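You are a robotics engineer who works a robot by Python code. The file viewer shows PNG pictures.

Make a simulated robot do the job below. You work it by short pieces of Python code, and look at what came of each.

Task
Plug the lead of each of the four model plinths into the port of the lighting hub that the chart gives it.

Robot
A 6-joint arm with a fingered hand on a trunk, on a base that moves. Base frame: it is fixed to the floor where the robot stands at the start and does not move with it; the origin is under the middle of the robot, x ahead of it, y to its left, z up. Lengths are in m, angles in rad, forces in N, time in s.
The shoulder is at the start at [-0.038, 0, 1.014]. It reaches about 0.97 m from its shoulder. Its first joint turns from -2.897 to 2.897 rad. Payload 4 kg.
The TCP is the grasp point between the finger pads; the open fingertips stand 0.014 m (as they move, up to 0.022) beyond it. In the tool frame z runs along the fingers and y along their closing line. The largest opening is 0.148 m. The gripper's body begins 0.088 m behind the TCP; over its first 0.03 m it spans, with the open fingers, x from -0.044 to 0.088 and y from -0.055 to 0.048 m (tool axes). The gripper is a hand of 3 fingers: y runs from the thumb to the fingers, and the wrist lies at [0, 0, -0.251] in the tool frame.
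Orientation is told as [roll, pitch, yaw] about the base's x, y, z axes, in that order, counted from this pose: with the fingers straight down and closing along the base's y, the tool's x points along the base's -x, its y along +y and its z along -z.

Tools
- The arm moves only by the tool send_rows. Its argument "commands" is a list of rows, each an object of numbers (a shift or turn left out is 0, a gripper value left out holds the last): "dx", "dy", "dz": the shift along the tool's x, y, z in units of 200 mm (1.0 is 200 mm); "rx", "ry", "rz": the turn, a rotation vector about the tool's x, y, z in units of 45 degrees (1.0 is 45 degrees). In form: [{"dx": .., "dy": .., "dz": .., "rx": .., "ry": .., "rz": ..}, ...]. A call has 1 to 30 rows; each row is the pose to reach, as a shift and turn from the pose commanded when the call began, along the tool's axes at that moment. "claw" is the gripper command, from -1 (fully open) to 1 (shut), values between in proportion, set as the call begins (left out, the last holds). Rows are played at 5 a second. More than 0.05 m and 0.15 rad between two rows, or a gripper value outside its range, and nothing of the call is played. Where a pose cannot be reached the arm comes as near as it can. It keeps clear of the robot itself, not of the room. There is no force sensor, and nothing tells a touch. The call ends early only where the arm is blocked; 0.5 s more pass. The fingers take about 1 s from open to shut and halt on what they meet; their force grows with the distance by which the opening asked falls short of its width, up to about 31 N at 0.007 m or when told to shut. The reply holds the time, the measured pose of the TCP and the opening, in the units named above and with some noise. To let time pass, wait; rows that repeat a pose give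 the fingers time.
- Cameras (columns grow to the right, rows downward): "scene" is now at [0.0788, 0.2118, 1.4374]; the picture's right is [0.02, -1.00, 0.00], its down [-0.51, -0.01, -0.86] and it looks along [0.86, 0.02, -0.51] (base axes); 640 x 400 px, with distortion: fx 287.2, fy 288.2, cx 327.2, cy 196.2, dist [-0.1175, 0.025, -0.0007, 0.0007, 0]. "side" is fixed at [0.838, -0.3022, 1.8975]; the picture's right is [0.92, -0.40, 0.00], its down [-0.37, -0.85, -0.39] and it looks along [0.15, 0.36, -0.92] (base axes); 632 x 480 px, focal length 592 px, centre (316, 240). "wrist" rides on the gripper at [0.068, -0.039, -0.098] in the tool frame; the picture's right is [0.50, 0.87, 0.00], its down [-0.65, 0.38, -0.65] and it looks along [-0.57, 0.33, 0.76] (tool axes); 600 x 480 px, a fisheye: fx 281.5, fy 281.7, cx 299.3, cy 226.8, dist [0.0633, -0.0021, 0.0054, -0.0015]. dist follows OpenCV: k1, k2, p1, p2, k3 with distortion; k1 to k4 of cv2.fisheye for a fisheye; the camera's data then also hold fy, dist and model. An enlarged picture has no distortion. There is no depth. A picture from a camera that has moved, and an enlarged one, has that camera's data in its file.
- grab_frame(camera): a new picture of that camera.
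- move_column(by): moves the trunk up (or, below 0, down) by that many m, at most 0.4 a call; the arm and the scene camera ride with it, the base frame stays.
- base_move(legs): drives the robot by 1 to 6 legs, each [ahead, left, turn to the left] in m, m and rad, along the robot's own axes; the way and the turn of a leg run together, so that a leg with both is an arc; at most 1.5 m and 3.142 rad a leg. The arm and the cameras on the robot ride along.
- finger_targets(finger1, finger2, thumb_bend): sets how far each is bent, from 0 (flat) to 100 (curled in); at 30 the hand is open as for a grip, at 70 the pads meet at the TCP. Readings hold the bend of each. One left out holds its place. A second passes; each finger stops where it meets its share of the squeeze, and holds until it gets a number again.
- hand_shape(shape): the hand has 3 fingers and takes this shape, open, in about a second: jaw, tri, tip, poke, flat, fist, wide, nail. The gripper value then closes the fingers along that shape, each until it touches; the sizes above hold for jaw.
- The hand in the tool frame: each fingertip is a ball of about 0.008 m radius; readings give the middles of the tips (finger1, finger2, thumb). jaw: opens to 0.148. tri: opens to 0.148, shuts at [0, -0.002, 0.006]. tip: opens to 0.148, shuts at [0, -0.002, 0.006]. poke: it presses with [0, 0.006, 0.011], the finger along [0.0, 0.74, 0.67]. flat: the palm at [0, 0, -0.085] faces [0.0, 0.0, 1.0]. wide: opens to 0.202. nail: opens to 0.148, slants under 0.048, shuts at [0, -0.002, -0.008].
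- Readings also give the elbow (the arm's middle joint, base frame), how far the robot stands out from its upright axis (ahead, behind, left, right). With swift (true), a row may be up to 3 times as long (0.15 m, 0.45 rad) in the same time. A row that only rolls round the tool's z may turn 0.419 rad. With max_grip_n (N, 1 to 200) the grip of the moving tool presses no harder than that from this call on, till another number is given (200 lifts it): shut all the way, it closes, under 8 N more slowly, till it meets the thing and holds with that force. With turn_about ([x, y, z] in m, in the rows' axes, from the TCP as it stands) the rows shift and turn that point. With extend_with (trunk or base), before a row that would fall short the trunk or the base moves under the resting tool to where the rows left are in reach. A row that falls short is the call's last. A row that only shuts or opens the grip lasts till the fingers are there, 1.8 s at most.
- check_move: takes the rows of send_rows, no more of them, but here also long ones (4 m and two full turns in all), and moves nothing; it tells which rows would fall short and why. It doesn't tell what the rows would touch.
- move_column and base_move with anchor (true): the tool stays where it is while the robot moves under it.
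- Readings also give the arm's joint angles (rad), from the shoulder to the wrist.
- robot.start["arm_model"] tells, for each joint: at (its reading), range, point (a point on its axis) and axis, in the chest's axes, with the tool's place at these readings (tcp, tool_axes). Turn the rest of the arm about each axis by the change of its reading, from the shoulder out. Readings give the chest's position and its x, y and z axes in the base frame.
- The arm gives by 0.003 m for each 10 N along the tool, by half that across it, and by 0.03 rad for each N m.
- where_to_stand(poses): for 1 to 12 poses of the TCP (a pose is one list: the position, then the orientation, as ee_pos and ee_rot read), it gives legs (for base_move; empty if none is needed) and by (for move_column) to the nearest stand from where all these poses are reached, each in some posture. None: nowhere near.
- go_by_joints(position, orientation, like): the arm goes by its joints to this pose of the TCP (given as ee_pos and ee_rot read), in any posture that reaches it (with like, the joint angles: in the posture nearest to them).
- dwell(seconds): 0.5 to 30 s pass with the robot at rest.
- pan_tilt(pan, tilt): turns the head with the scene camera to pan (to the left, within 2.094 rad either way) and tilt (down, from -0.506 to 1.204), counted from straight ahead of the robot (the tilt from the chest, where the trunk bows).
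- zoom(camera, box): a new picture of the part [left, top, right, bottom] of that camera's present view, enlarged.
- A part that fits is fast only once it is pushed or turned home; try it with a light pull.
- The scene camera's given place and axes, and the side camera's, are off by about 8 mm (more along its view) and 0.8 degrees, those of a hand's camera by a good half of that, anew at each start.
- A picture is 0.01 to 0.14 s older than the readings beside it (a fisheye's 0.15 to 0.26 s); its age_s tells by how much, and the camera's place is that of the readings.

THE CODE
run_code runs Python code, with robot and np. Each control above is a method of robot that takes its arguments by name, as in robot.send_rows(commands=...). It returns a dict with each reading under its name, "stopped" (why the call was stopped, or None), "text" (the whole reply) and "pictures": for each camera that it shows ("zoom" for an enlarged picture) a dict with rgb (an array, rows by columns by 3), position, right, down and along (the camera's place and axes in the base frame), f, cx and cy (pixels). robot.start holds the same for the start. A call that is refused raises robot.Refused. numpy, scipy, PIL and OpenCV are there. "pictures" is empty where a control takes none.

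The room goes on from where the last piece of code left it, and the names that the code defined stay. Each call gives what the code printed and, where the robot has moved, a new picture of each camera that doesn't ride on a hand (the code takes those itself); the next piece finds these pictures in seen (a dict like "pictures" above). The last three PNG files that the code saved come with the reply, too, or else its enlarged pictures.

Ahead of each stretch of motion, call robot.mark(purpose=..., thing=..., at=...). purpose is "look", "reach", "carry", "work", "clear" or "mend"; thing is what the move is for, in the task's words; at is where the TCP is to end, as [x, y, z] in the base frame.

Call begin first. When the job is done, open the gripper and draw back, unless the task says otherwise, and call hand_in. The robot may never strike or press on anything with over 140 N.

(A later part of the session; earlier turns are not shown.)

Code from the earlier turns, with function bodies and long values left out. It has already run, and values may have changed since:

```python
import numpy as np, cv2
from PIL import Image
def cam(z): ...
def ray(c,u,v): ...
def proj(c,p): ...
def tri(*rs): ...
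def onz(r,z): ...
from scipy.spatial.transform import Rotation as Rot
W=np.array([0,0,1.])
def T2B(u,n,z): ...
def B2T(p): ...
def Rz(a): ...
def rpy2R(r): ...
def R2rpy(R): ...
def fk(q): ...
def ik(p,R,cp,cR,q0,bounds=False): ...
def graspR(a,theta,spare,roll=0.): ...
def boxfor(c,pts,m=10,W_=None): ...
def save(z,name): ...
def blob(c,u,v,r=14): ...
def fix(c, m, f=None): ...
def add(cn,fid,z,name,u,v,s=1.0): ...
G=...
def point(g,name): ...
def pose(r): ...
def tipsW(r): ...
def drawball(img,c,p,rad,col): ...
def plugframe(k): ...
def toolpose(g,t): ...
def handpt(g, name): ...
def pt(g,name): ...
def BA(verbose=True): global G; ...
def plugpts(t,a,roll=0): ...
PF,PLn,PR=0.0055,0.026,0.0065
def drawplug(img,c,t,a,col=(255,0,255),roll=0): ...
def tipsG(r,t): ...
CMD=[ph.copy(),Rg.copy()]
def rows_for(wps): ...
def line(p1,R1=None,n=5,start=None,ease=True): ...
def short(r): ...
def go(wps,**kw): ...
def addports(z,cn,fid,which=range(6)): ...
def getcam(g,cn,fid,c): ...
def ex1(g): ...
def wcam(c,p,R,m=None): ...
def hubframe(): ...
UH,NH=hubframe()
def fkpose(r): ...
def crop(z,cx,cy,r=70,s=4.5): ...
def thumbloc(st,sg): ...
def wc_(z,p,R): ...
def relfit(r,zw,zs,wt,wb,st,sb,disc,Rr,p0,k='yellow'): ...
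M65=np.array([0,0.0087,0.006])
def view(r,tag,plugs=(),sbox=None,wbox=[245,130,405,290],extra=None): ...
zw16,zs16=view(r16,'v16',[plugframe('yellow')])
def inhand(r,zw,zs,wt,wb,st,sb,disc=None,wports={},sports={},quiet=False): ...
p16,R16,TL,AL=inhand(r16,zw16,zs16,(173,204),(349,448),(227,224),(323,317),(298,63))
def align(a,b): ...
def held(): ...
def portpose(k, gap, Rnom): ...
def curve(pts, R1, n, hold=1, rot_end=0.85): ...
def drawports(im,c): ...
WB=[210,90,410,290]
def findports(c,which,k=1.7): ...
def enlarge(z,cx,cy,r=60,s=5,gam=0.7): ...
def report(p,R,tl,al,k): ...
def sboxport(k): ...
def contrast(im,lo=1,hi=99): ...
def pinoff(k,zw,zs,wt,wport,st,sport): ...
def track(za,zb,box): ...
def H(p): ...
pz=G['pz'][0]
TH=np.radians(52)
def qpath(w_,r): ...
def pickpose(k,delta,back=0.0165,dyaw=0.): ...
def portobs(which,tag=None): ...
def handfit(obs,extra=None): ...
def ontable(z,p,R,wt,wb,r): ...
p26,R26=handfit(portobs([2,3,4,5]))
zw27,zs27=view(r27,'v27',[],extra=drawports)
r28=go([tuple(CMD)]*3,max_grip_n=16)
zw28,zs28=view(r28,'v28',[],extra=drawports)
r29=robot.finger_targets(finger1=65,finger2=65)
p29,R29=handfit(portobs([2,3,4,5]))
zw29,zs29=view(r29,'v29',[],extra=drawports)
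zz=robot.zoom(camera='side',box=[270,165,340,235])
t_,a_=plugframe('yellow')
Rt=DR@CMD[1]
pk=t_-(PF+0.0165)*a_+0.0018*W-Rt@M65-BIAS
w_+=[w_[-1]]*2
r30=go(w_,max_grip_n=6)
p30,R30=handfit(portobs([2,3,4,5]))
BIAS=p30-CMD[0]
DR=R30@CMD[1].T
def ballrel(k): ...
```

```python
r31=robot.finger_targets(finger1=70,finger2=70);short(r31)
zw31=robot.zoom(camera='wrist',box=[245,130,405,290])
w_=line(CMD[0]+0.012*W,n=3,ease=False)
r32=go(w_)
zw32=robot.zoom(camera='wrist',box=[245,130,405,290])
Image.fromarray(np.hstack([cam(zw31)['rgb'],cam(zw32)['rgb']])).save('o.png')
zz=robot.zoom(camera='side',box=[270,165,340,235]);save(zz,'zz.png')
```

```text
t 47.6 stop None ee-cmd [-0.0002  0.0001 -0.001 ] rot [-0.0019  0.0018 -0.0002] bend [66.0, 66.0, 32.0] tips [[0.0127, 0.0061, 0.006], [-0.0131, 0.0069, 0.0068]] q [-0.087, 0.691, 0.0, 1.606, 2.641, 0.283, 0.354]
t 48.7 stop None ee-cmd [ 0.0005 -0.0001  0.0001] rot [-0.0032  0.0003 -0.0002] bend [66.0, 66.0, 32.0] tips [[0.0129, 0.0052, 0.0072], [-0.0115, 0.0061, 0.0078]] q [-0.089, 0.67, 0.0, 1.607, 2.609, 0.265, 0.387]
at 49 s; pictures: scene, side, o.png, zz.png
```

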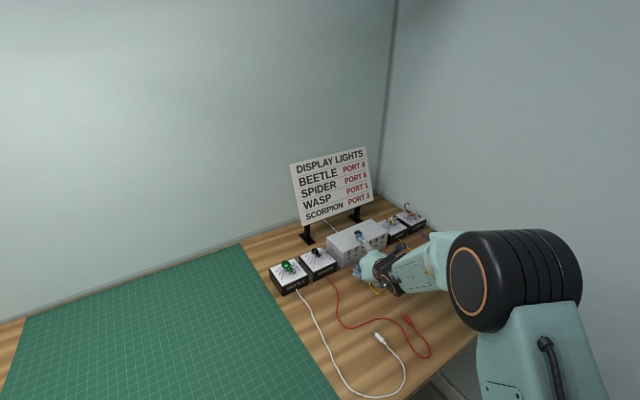

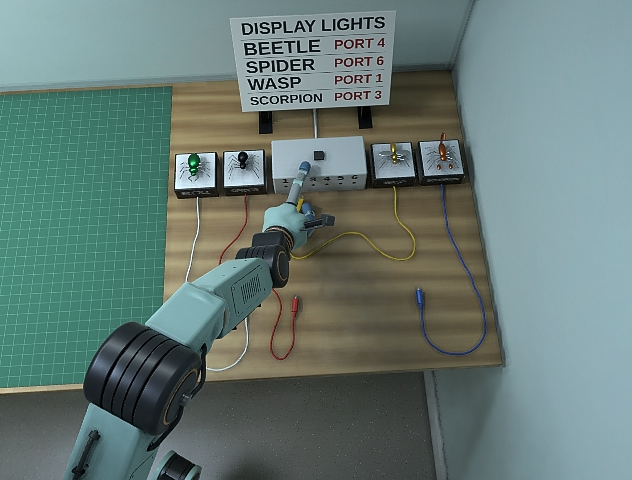

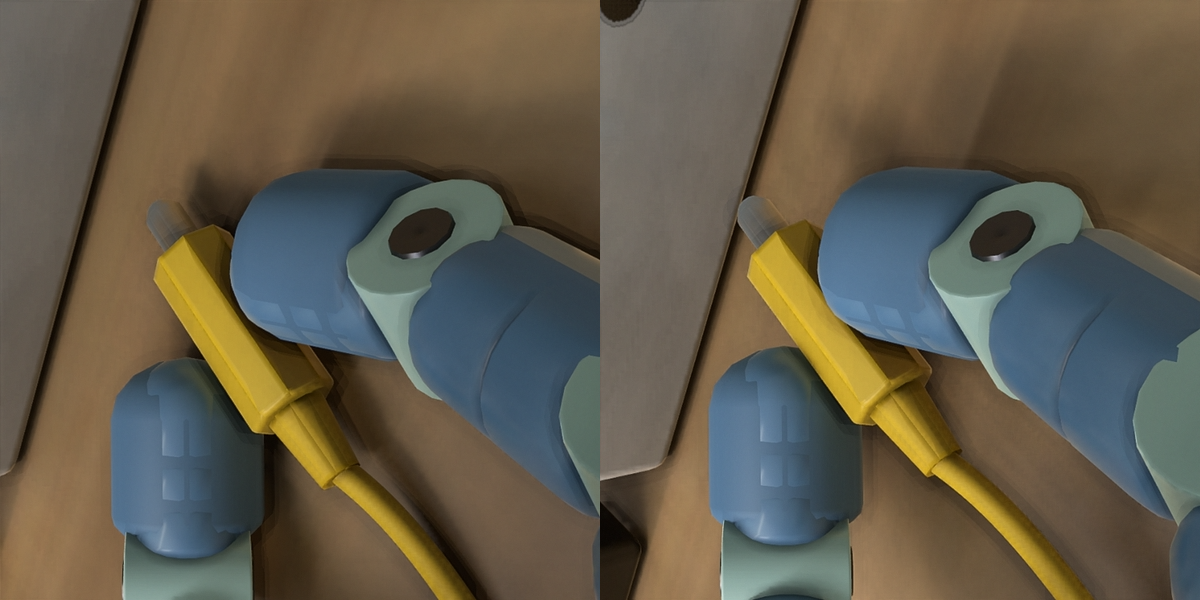

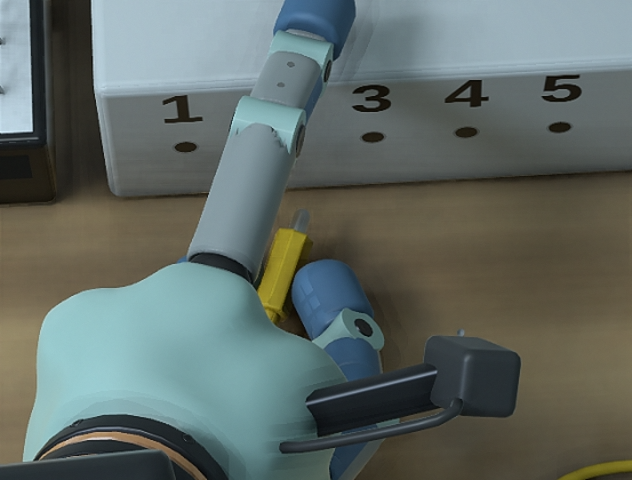

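```python
def inhand_plane(z,wt,wb,p,R):
    # plug pose in the tool frame, taking it to lie at its bench height when the tool is at p,R
    c=wc_(z,p,R);t=onz(ray(c,*wt),G['pz'][0]);b=onz(ray(c,*wb),G['pz'][0])
    return R.T@(t-p),R.T@(t-b)/np.linalg.norm(t-b)
TL,AL=inhand_plane(zw32,(155,212),(346,464),p30-0.0006*W*(-1),R30);print(TL,AL)
pp,Rp=portpose(1,0.014,graspR(NH,TH,'thumb'))
robot.mark(purpose='carry',thing='plug of the wasp lead (yellow) to port 1',at=[float(x) for x in pp])
w_=curve([0.5*(CMD[0]+pp)-0.010*NH+0.004*W,pp-0.008*NH,pp],Rp,10,hold=2,rot_end=0.7)
r33=go(w_)
ob=portobs([1,2,3,4],'v33');p33,R33=handfit(ob);BIAS=p33-CMD[0];DR=R33@CMD[1].T
zw33,zs33=view(r33,'v33',[held()],wbox=WB,sbox=sboxport(1),extra=drawports)
```

```text
[-0.0001 -0.0065  0.0287] [-0.0051 -0.6151  0.7884]
t 51.4 stop None ee-cmd [ 0.0001 -0.0008  0.0014] rot [ 0.0002 -0.0025  0.0002] bend [67.0, 67.0, 32.0] tips [[0.0106, 0.0041, 0.0075], [-0.0114, 0.0065, 0.0069]] q [-0.014, 0.654, 0.0, 1.571, 1.778, 0.459, 0.951]
hand shift (u,n,z) [ 0.0008 -0.0003 -0.    ] +- [0.0001 0.0002 0.0002] rot [-0.0004 -0.0011  0.0008] res [ 0.1  0.   0.1 -0.2  0.   0.4 -0.2 -0.3]
at 51 s; pictures: scene, side, v33_p.png, v33_w.png, v33_s.png
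```

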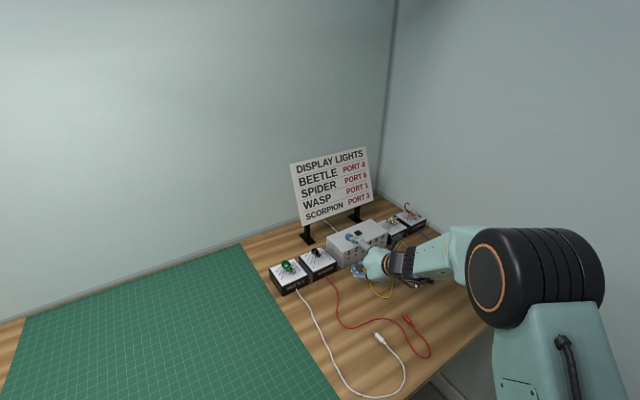

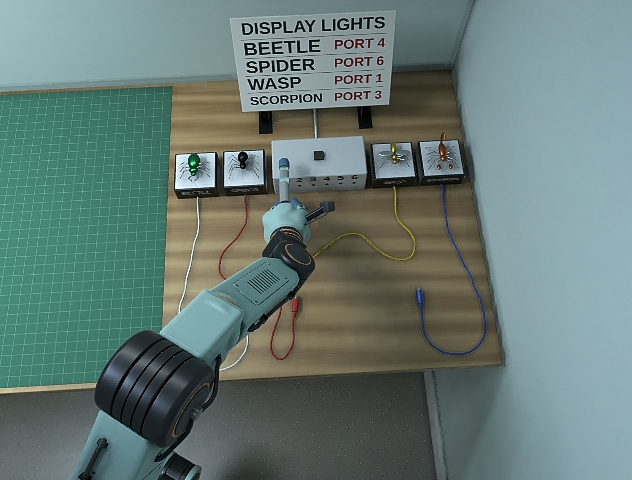

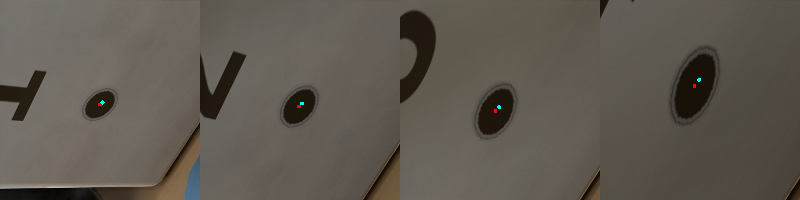

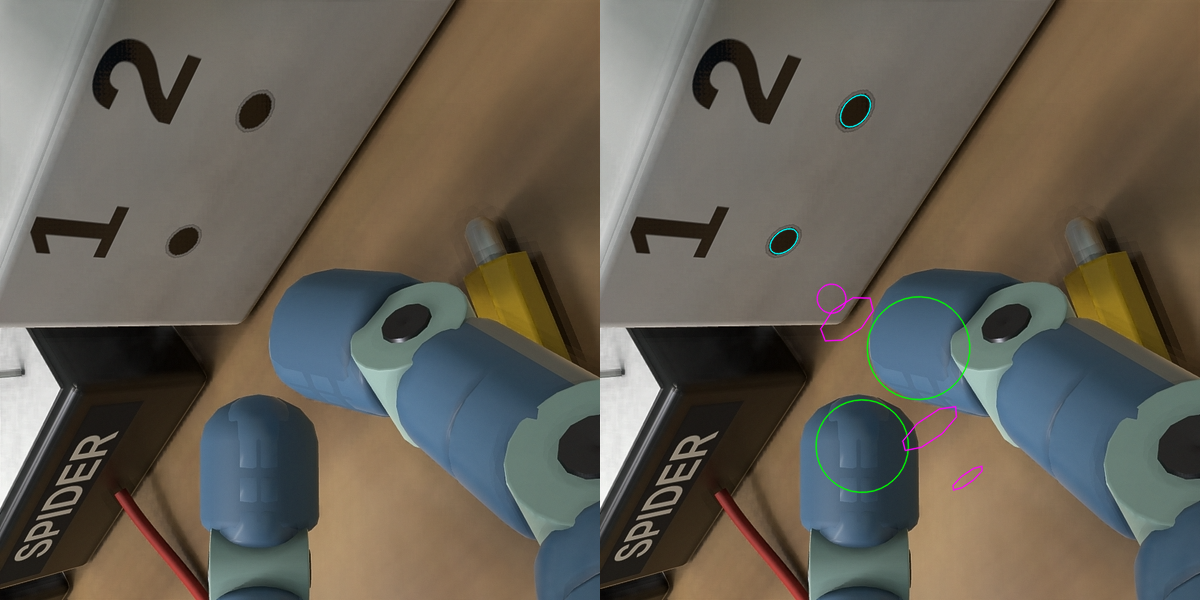

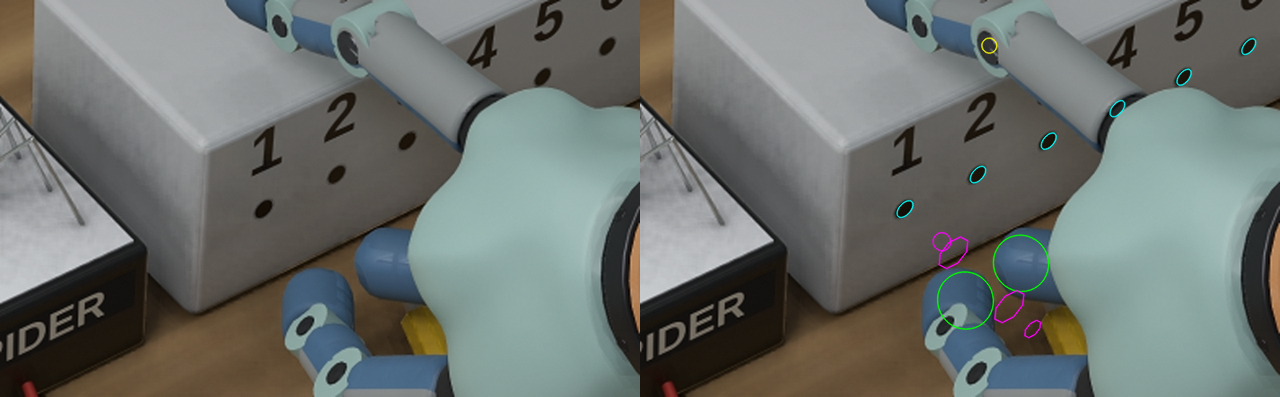

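```python
za=robot.zoom(camera='wrist',box=[335,135,455,255]);save(za,'za.png')
zb=robot.zoom(camera='wrist',box=[245,130,405,290])
Image.fromarray(np.hstack([cam(zw32)['rgb'],cam(zb)['rgb'],cam(zw16)['rgb']])).save('o.png')
zz=robot.zoom(camera='side',box=[255,150,455,290]);save(zz,'zz.png')
```

```text
at 51 s; pictures: za.png, o.png, zz.png
```

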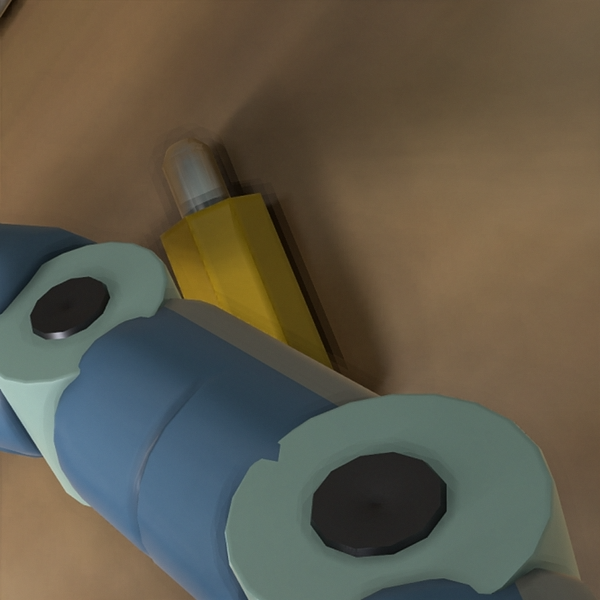

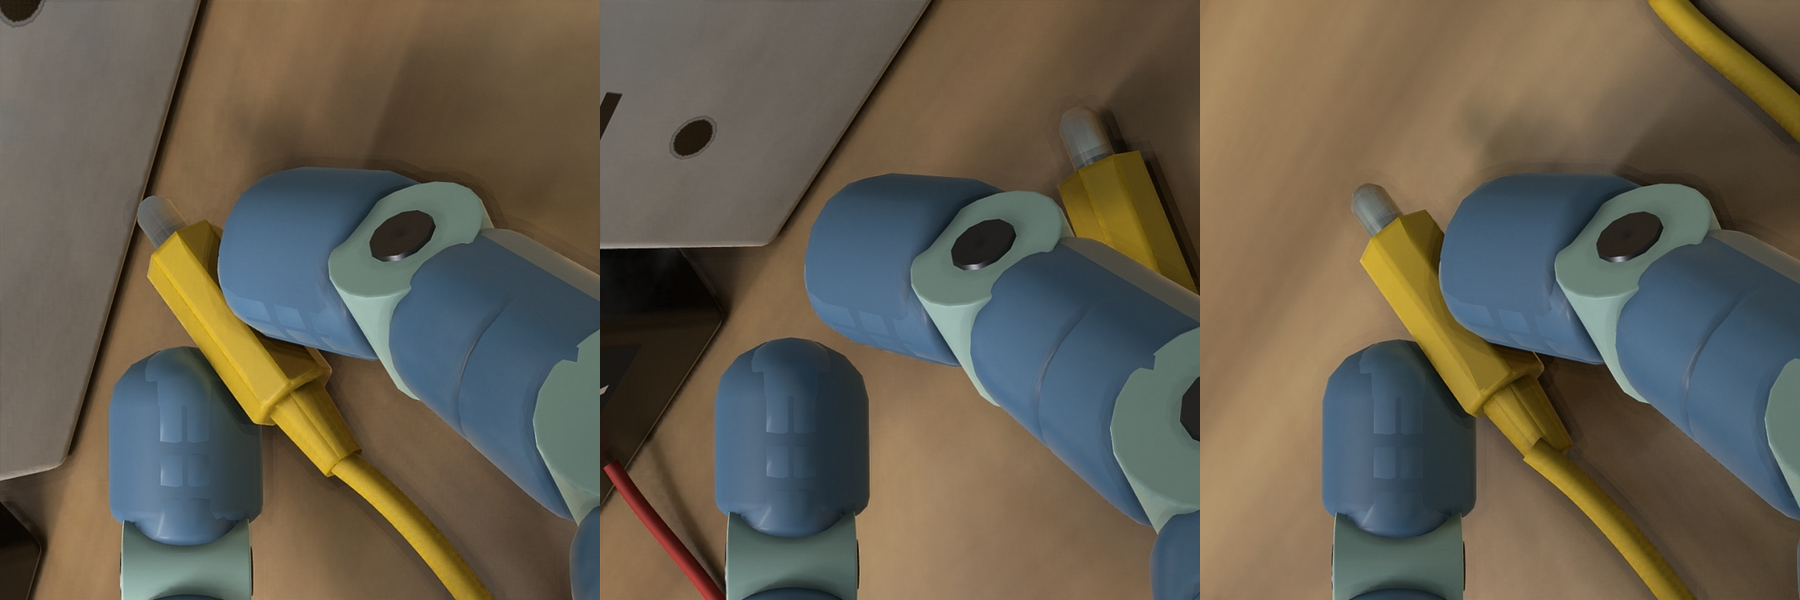

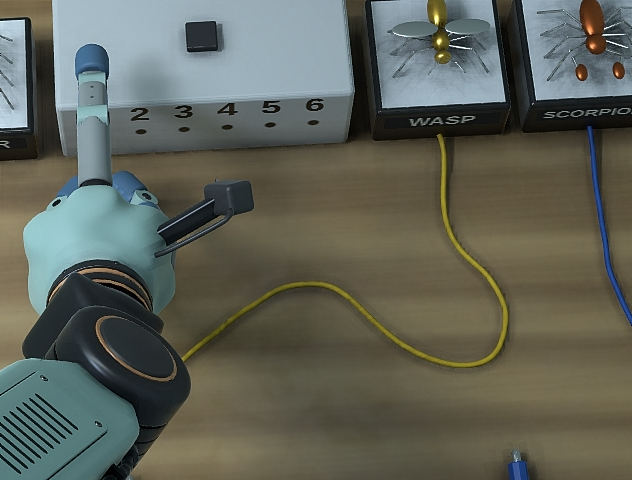

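```python
cw=wc_(za,p33,R33)
t=onz(ray(cw,191,165),pz);e1=onz(ray(cw,261,193),pz);e2=onz(ray(cw,335,371),pz)
print(H(t),np.degrees(np.arctan2((e1-e2)@-UH,(e1-e2)@NH)))
sc=robot.zoom(camera='scene',box=[345,255,405,305]);save(sc,'o.png')
print(inhand_plane(zw16,(173,204),(349,448),p16,R16))
```

```text
[-0.0376 -0.0346  0.8049] -21.484790585379006
(array([-0.0057, -0.001 ,  0.0432]), array([ 0.0772, -0.6684,  0.7398]))
at 51 s; pictures: o.png
```

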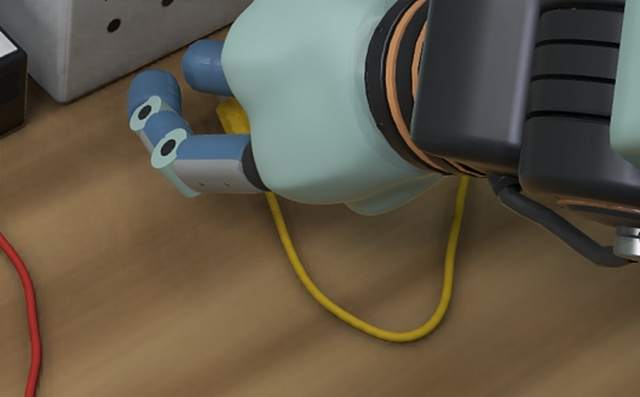

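```python
G['yellow']=np.array([t[0],t[1],np.arctan2(*(e1-e2)[[1,0]])])
tgt=CMD[0]+0.024*W-0.02*NH+0.02*UH
robot.mark(purpose='mend',thing='plug of the wasp lead (yellow), slipped in the carry',at=[float(x) for x in tgt])
r34=go(line(tgt,n=3))
r35=robot.hand_shape(shape='nail');print(r35['text'])
r36=go([tuple(CMD)]*2,claw=0.76);print(r36['text'])
w36=robot.grab_frame(camera='wrist');save(w36,'w36.png')
zw36,zs36=view(r36,'v36',[],wbox=[180,120,420,360])
```

```text
t 52.3 stop None ee-cmd [ 0.0004 -0.0018 -0.0018] rot [ 0.0002 -0.0025  0.0002] bend [67.0, 67.0, 32.0] tips [[0.0106, 0.0041, 0.0075], [-0.0114, 0.0065, 0.0069]] q [0.037, 0.606, 0.0, 1.59, 1.679, 0.494, 1.028]
t: 53.2
ee_pos: [1.0023, 0.1705, 0.8688]
ee_rot: [-0.914, 0.005, 2.79]
width: 0.1405
shape: nail
bend: [31.0, 31.0, 32.0]
fingertips: [[0.0685, 0.0397, 0.0064], [-0.0687, 0.0398, 0.0073], [0.0001, -0.0819, 0.0055]]
joint angles: [0.035, 0.606, 0.0, 1.59, 1.679, 0.494, 1.028]
elbow: [0.7131, -0.1594, 1.2459]
trunk travel left (down, up): [-0.164, 0.153]
robot x, y, heading: [0.5004, -0.3002, 0.616]
stands out: [0.743, 0.314, 0.333, 0.26]
chest position: [0.4423, -0.3418, 1.0199]
chest axes: [[0.799, 0.5701, -0.1913], [-0.5808, 0.8141, 0.0], [0.1557, 0.1111, 0.9815]]
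head pan, tilt: [0.017, 0.536]
t 56.2 stop None ee-cmd [ 0.0006  0.0004 -0.0019] rot [ 0.0002 -0.0025  0.0002] bend [71.0, 71.0, 59.0] tips [[0.0147, 0.0072, -0.008], [-0.0143, 0.007, -0.0083]] q [0.035, 0.606, 0.0, 1.59, 1.679, 0.494, 1.028]
t: 56.2
ee_pos: [1.0023, 0.1706, 0.8688]
ee_rot: [-0.914, 0.005, 2.79]
width: 0.018
shape: nail
bend: [71.0, 71.0, 59.0]
fingertips: [[0.0147, 0.0072, -0.008], [-0.0143, 0.007, -0.0083], [-0.0001, -0.0169, -0.0078]]
joint angles: [0.035, 0.606, 0.0, 1.59, 1.679, 0.494, 1.028]
elbow: [0.7131, -0.1594, 1.2459]
joints allow a turn about the tool's z of: [1.92, -4.014]
trunk travel left (down, up): [-0.164, 0.153]
robot x, y, heading: [0.5004, -0.3001, 0.616]
stands out: [0.709, 0.314, 0.333, 0.26]
chest position: [0.4423, -0.3418, 1.0199]
chest axes: [[0.799, 0.5701, -0.1913], [-0.5808, 0.8141, 0.0], [0.1557, 0.1111, 0.9815]]
head pan, tilt: [0.017, 0.536]
at 56 s; pictures: scene, side, w36.png, v36_w.png, v36_s.png
```

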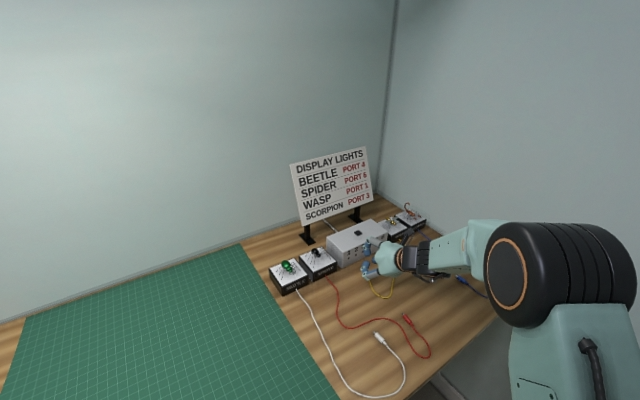

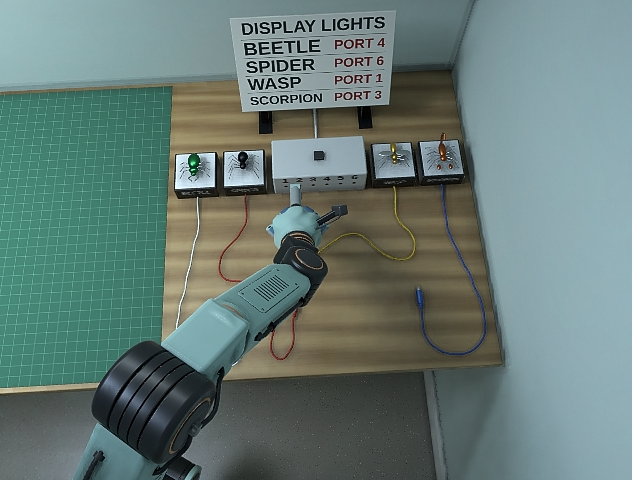

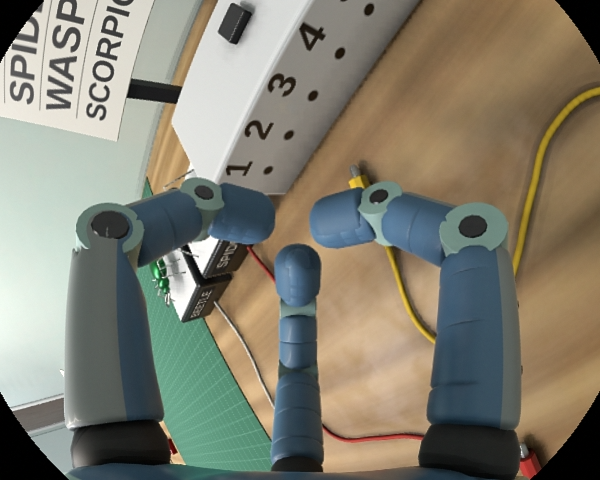

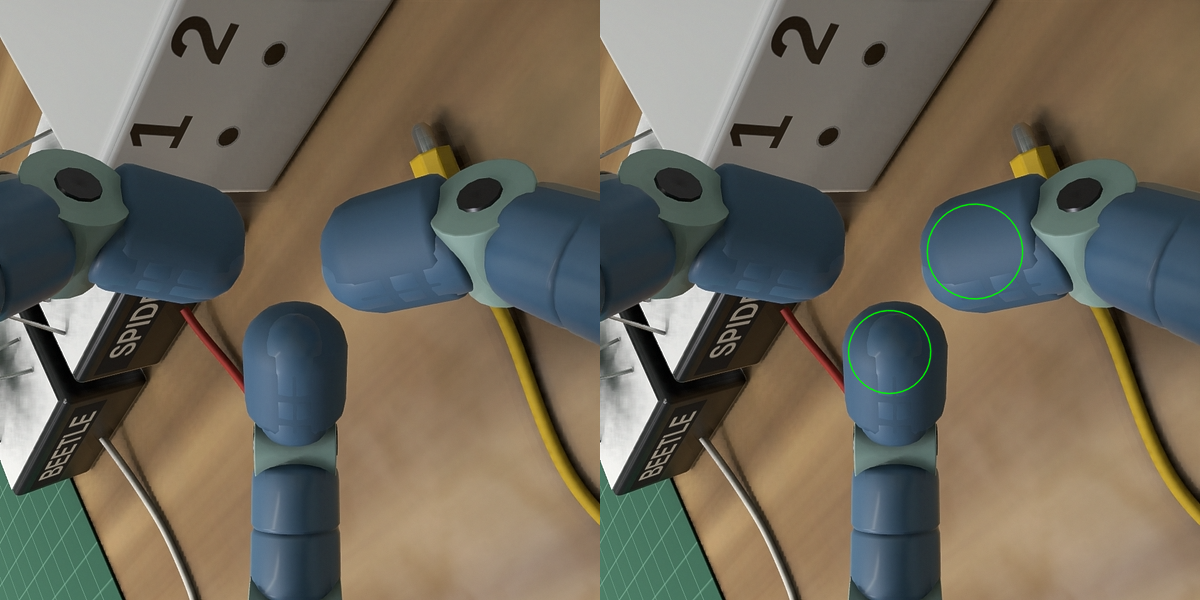

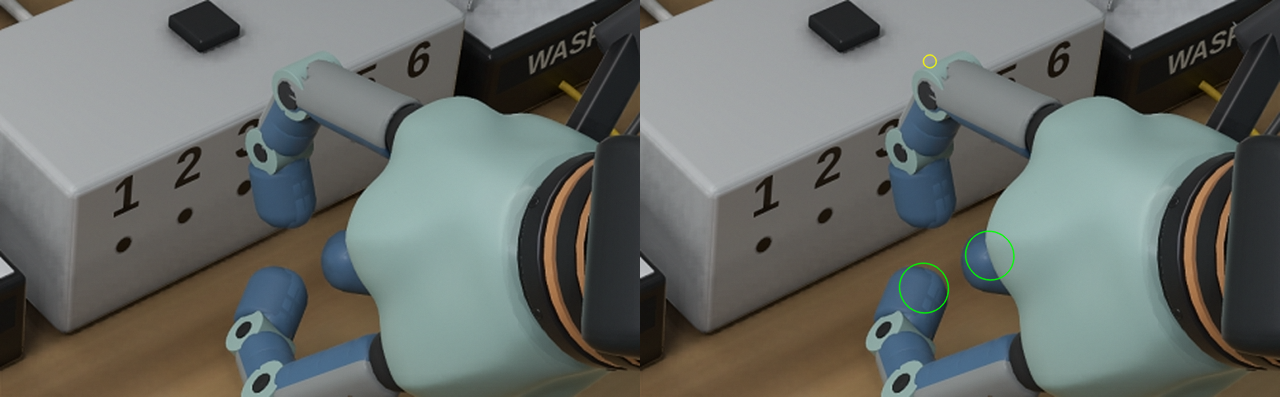

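```python
r37=robot.finger_targets(thumb_bend=30);print(r37['text'])
w37=robot.grab_frame(camera='wrist');save(w37,'w37.png')
zw37,zs37=view(r37,'v37',[],wbox=[180,120,420,360])
```

```text
t: 57.5
ee_pos: [1.0023, 0.1705, 0.8688]
ee_rot: [-0.914, 0.005, 2.79]
width: 0.0374
shape: fingers
bend: [71.0, 71.0, 38.0]
fingertips: [[0.0146, 0.0076, -0.0089], [-0.0145, 0.0078, -0.0078], [-0.0002, -0.0407, 0.0016]]
joint angles: [0.035, 0.606, 0.0, 1.59, 1.679, 0.494, 1.028]
elbow: [0.7131, -0.1594, 1.2459]
trunk travel left (down, up): [-0.164, 0.153]
robot x, y, heading: [0.5004, -0.3001, 0.616]
stands out: [0.721, 0.314, 0.333, 0.26]
chest position: [0.4423, -0.3418, 1.0199]
chest axes: [[0.799, 0.5701, -0.1913], [-0.5808, 0.8141, 0.0], [0.1557, 0.1111, 0.9815]]
head pan, tilt: [0.017, 0.536]
at 57 s; pictures: scene, side, w37.png, v37_w.png, v37_s.png
```

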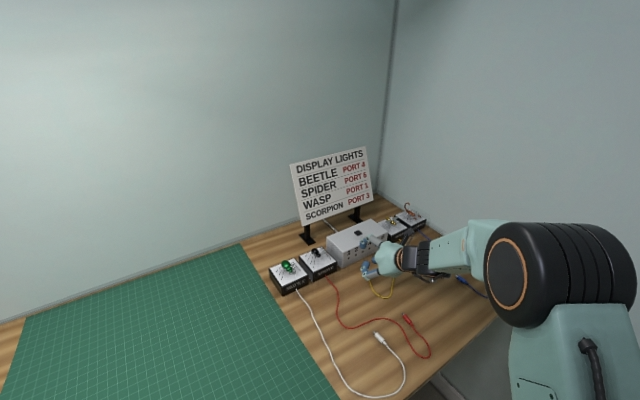

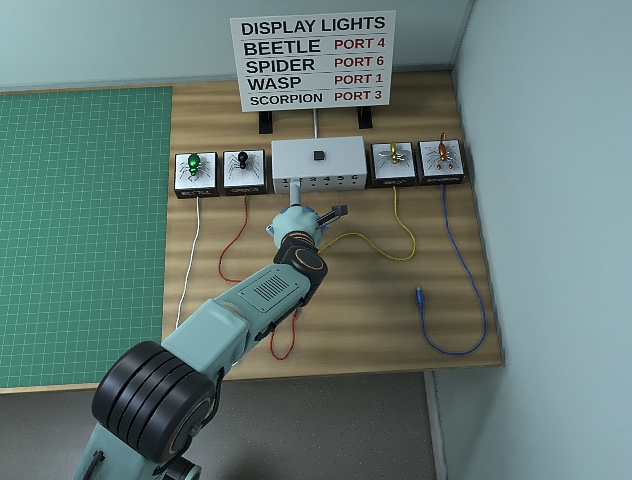

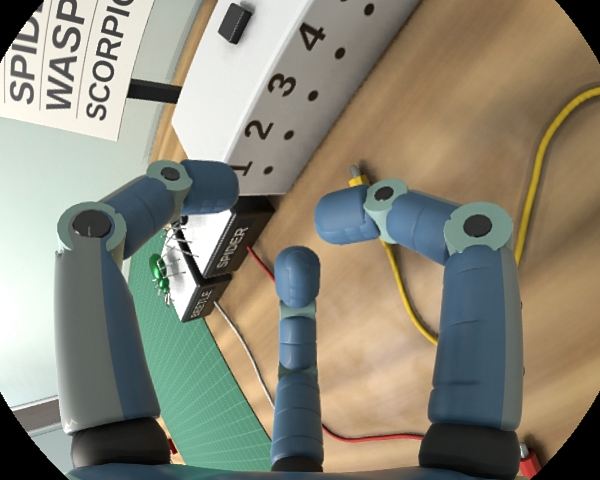

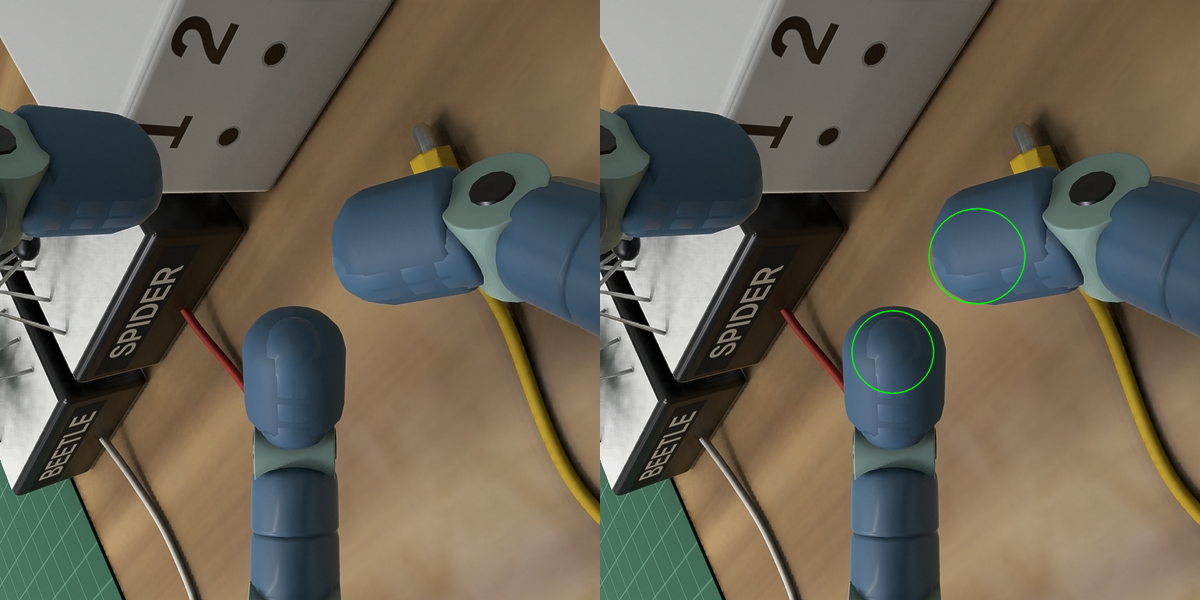

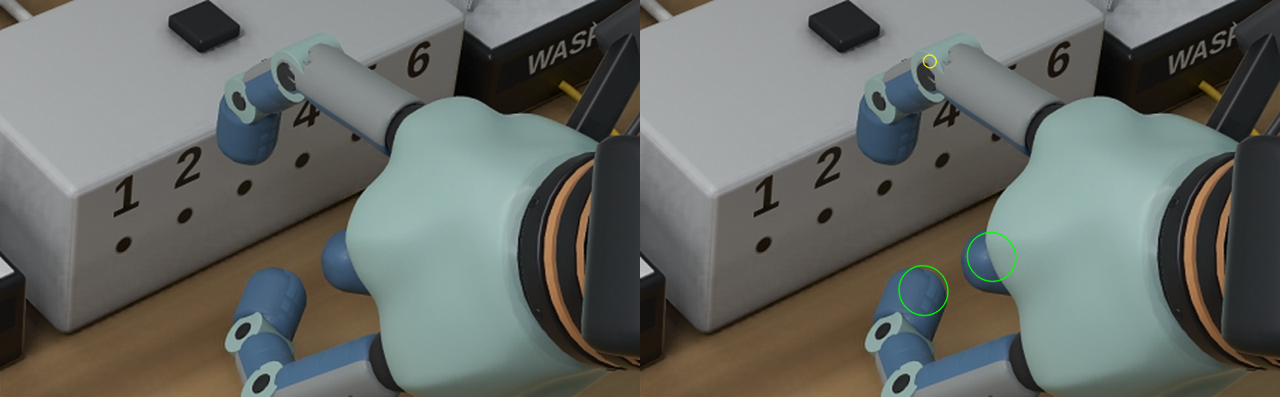

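```python
r38=robot.finger_targets(finger1=69,finger2=69);print(r38['bend'],r38['fingertips'],r38['t'])
r39=robot.dwell(seconds=0.8);print(r39['bend'],r39['fingertips'])
w39=robot.grab_frame(camera='wrist');save(w39,'w39.png')
```

```text
[73.0, 73.0, 32.0] [[0.0091, 0.0051, -0.0068], [-0.0095, 0.0053, -0.0064], [-0.0003, -0.0662, 0.0049]] 58.8
[74.0, 74.0, 32.0] [[0.0072, 0.0037, -0.0062], [-0.0074, 0.0041, -0.0051], [0.0003, -0.0714, 0.0057]]
at 60 s; pictures: scene, side, w39.png
```

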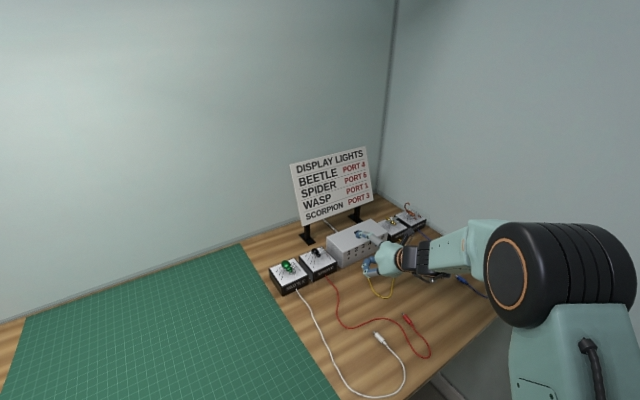

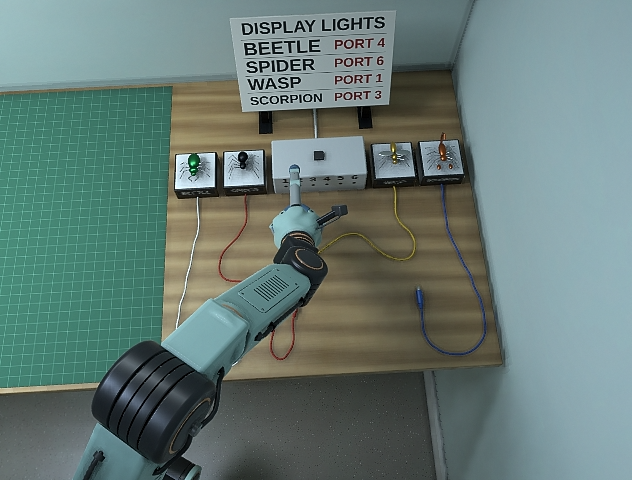

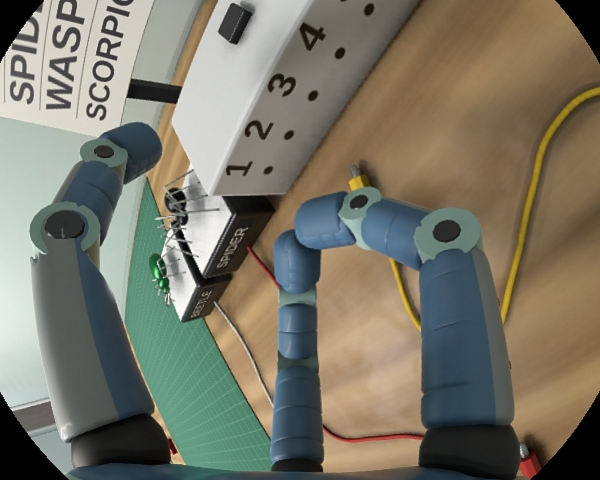

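```python
for s in (1.5,1.5):
    r=robot.dwell(seconds=s);print(r['t'],r['bend'],r['fingertips'])
r40=r
w40=robot.grab_frame(camera='wrist');save(w40,'w40.png')
```

```text
61.1 [73.0, 72.0, 34.0] [[0.0059, 0.0031, -0.0007], [-0.0071, 0.0035, -0.0013], [-0.0001, -0.0766, 0.0071]]
62.6 [71.0, 71.0, 31.0] [[0.0067, 0.0027, 0.002], [-0.0081, 0.0032, 0.0017], [0.0, -0.0877, 0.0043]]
at 63 s; pictures: scene, side, w40.png
```

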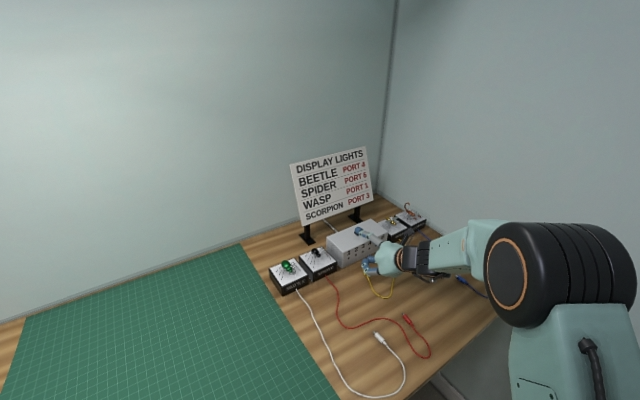

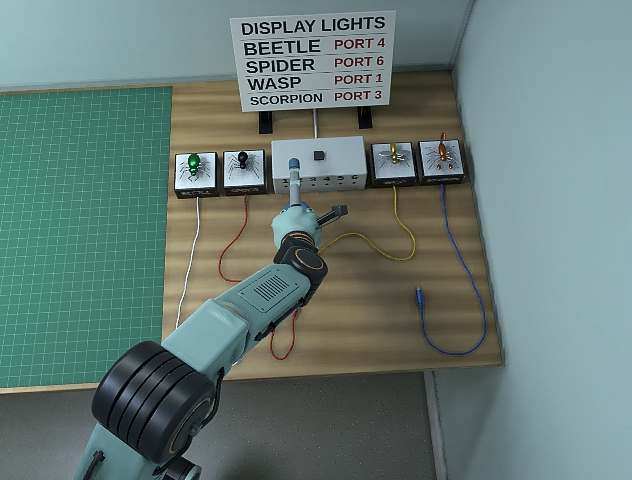

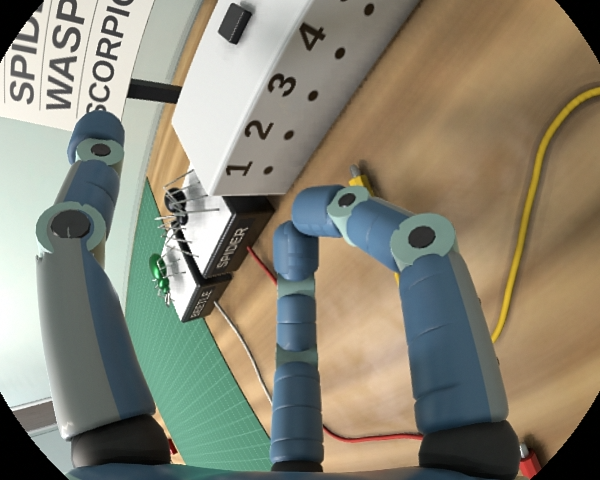

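```python
TH=np.radians(41)
MN=np.array([0,0.0092,-0.008])
p40,R40=handfit(portobs([1,2,3,4]));BIAS=p40-CMD[0];DR=R40@CMD[1].T
za=robot.zoom(camera='wrist',box=[335,150,405,220]);save(za,'za.png')
def pickpose(k,delta,back=0.017,dyaw=0.,M=None):
    M=MN if M is None else M
    t_,a_=plugframe(k);Rt=graspR(Rz(dyaw)@a_,TH,'thumb')
    return t_-(PF+back)*a_+delta*W-Rt@M-BIAS,DR.T@Rt
pk,Rk=pickpose('yellow',0.004)
M65=MN
w_=curve([0.5*(CMD[0]+pk)+0.012*W,pk+0.010*W],Rk,8,hold=2)
qpath(w_,r40)
print(robot.check_move(commands=rows_for(w_))['text'])
```

```text
hand shift (u,n,z) [-0.      0.0011 -0.0012] +- [0.0002 0.0003 0.0003] rot [-0.0002 -0.0004  0.0006] res [ 0.1  0.1  0.  -0.   0.  -0.2 -0.1  0.1]
[0.03 0.61 1.58 1.67 0.46 1.07] 0.0 pinch [-0.049  -0.0729  0.8634] thumb [-0.0471 -0.0054  0.9262]
[0.01 0.61 1.58 1.66 0.4  1.12] 0.0 pinch [-0.0483 -0.07    0.8585] thumb [-0.0426 -0.0011  0.9195]
[-0.02  0.62  1.56  1.62  0.32  1.21] 0.0 pinch [-0.0476 -0.0664  0.8516] thumb [-0.0368  0.004   0.9102]
[-0.05  0.63  1.54  1.53  0.24  1.37] 0.0 pinch [-0.0471 -0.063   0.8436] thumb [-0.0304  0.0086  0.8993]
[-0.07  0.65  1.52  1.29  0.16  1.68] 0.0 pinch [-0.0467 -0.0599  0.8354] thumb [-0.0242  0.0123  0.8881]
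[-0.1   0.66  1.49  0.77  0.11  2.26] 0.0 pinch [-0.0466 -0.0574  0.8279] thumb [-0.0188  0.0149  0.8779]
[-0.1   0.68  1.48  0.71  0.11  2.32] 0.0 pinch [-0.0461 -0.0561  0.8219] thumb [-0.0176  0.0162  0.8715]
[-0.1   0.68  1.47  0.73  0.11  2.3 ] 0.0 pinch [-0.0459 -0.0556  0.8189] thumb [-0.0174  0.0167  0.8686]
[-0.1   0.68  1.47  0.73  0.11  2.3 ] 0.0 pinch [-0.0459 -0.0556  0.8189] thumb [-0.0174  0.0167  0.8686]
[-0.1   0.68  1.47  0.73  0.11  2.3 ] 0.0 pinch [-0.0459 -0.0556  0.8189] thumb [-0.0174  0.0167  0.8686]
every row is in reach
fingertips at the last pose, as now bent (base frame): [[1.02, 0.181, 0.818], [1.009, 0.189, 0.818], [1.06, 0.236, 0.876]]
at 63 s; pictures: scene, side, za.png
```

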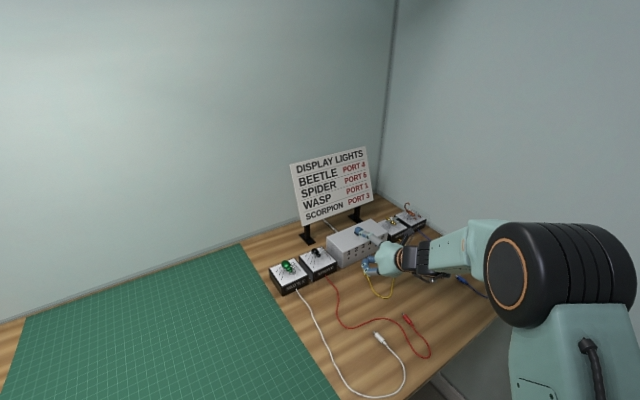

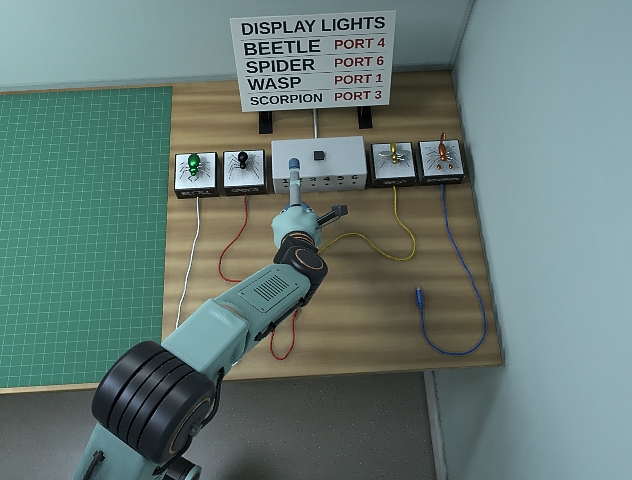

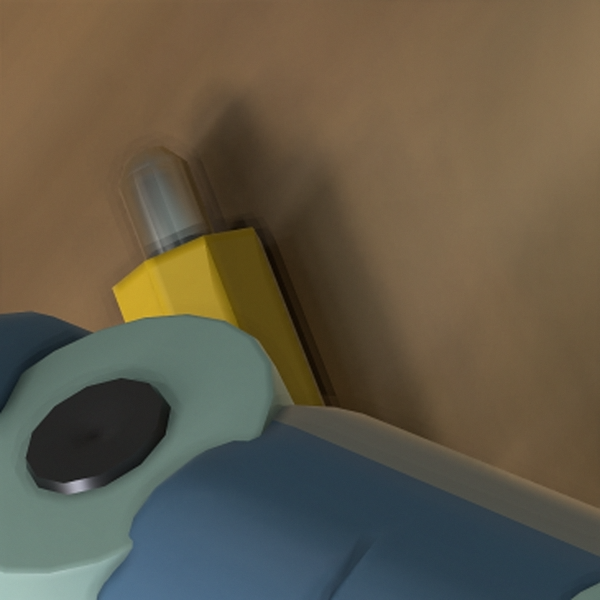

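```python
pk,Rk=pickpose('yellow',0.004,dyaw=np.radians(2))
robot.mark(purpose='mend',thing='plug of the wasp lead (yellow)',at=[float(x) for x in pk])
r41=robot.hand_shape(shape='nail')
w_=[tuple(CMD)]+curve([0.5*(CMD[0]+pk)+0.014*W,pk+0.010*W],Rk,10,hold=2)
r42=go(w_,claw=0.715,max_grip_n=200)
ob=portobs([2,3,4,5],'v42');p42,R42=handfit(ob);BIAS=p42-CMD[0];DR=R42@CMD[1].T
ballrel('yellow')
WN=[240,135,400,295]
zw42,zs42=view(r42,'v42',[plugframe('yellow')],wbox=WN,extra=drawports)
```

```text
t 68.6 stop None ee-cmd [ 0.0014 -0.0004  0.0013] rot [0.0035 0.0004 0.0035] bend [70.0, 70.0, 57.0] tips [[0.0158, 0.0096, -0.0078], [-0.0158, 0.0087, -0.0081]] q [-0.093, 0.684, 0.0, 1.47, 0.892, 0.133, 2.114]
hand shift (u,n,z) [ 0.001   0.0018 -0.0012] +- [0.0001 0.0002 0.0002] rot [-0.0094 -0.0258  0.0179] res [ 12.2  -2.2 -11.5   4.7   0.4  -2.5]
pinch: right 0.0005 fwd -0.0150 up 0.0127
at 69 s; pictures: scene, side, v42_p.png, v42_w.png, v42_s.png
```

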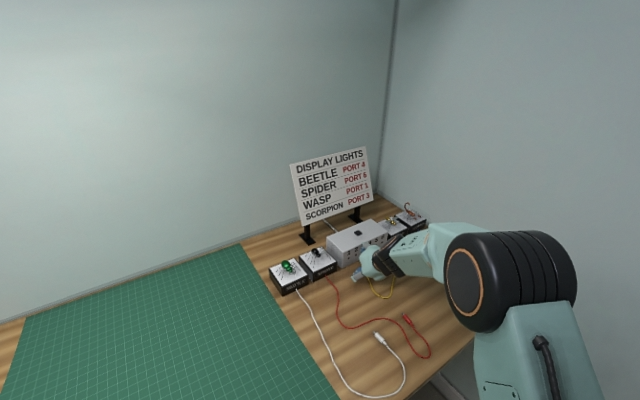

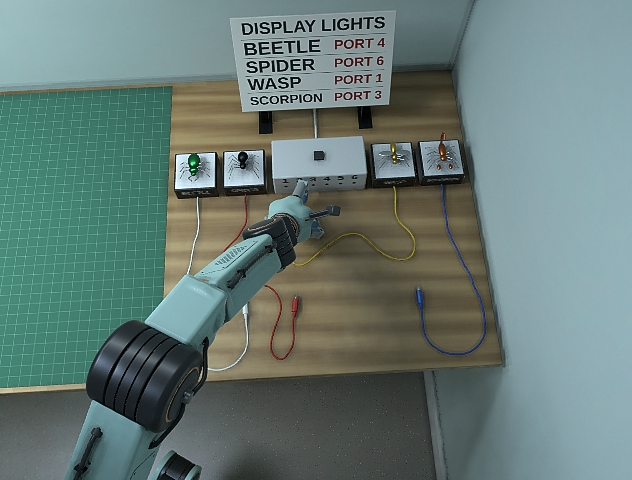

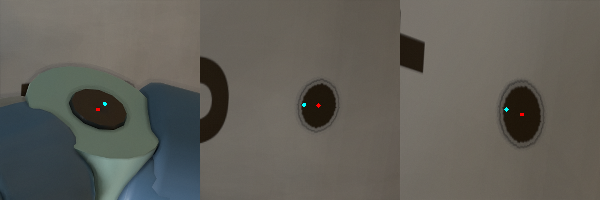

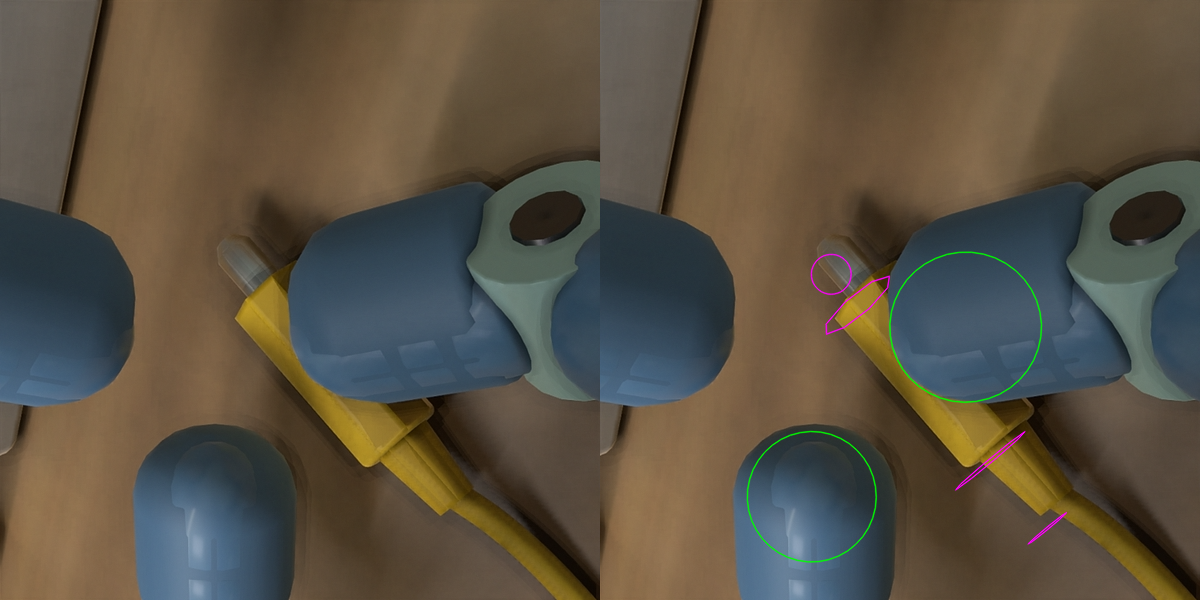

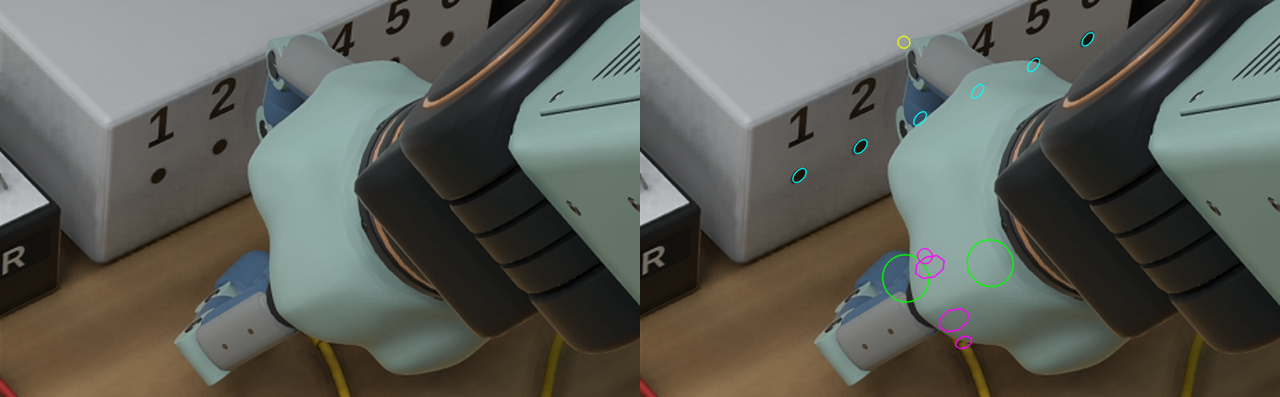

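```python
DR=R40@ (Rot.from_rotvec([0,0,0]).as_matrix()) @ (DR.T@R40).T if False else pose(r42)[1]@CMD[1].T
DR=Rot.from_rotvec([0.0,-0.001,0.001]).as_matrix()@DR
BIAS=BIAS-(0.001*UH+0.0018*NH-0.0012*W)
ob=portobs([3,4,5],'v42');p42,R42=handfit(ob);BIAS=p42-CMD[0];DR=R42@CMD[1].T
ballrel('yellow')
pl=ontable(zw42,p42,R42,(239,256),(459,503),r42)
```

```text
hand shift (u,n,z) [0.0001 0.0001 0.0022] +- [0.0001 0.0004 0.0004] rot [ 0.0004  0.0009 -0.0009] res [-0.5 -0.   0.4  0. ]
pinch: right 0.0001 fwd -0.0169 up 0.0161
plug [-0.0375 -0.0348  0.8049] len 0.04259669279911563 yaw to hand -1.9
    ball: right 0.0156 fwd -0.0164 up 0.0157
    ball: right -0.0159 fwd -0.0170 up 0.0166
    ball: right -0.0001 fwd -0.0168 up 0.0161
at 69 s; pictures: v42_p.png
```

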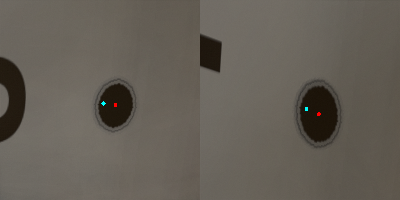

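```python
G['yellow']=pl
w_=line(CMD[0]-0.0125*W,n=3);w_+=[w_[-1]]*2
r43=go(w_,max_grip_n=6)
ob=portobs([3,4,5]);p43,R43=handfit(ob);BIAS=p43-CMD[0];DR=R43@CMD[1].T
ballrel('yellow')
zw43,zs43=view(r43,'v43',[plugframe('yellow')],wbox=WN,extra=drawports)
print('f1',track(zw42,zw43,(500,180,595,270)),'f2',track(zw42,zw43,(150,440,270,590)))
```

```text
t 69.7 stop None ee-cmd [-0.0004 -0.0002  0.0014] rot [0.0035 0.0004 0.0035] bend [70.0, 70.0, 57.0] tips [[0.0158, 0.0096, -0.0078], [-0.0158, 0.0087, -0.0081]] q [-0.093, 0.702, 0.0, 1.473, 1.03, 0.119, 1.974]
hand shift (u,n,z) [-0.0005 -0.0002  0.0006] +- [0.0001 0.0004 0.0003] rot [ 0.0002  0.0004 -0.0003] res [-0.2  0.   0.1 -0. ]
pinch: right -0.0005 fwd -0.0171 up 0.0043
f1 [-0.8183 -0.8028] f2 [ 0.2708 -1.1758]
at 70 s; pictures: scene, side, v43_w.png, v43_s.png
```

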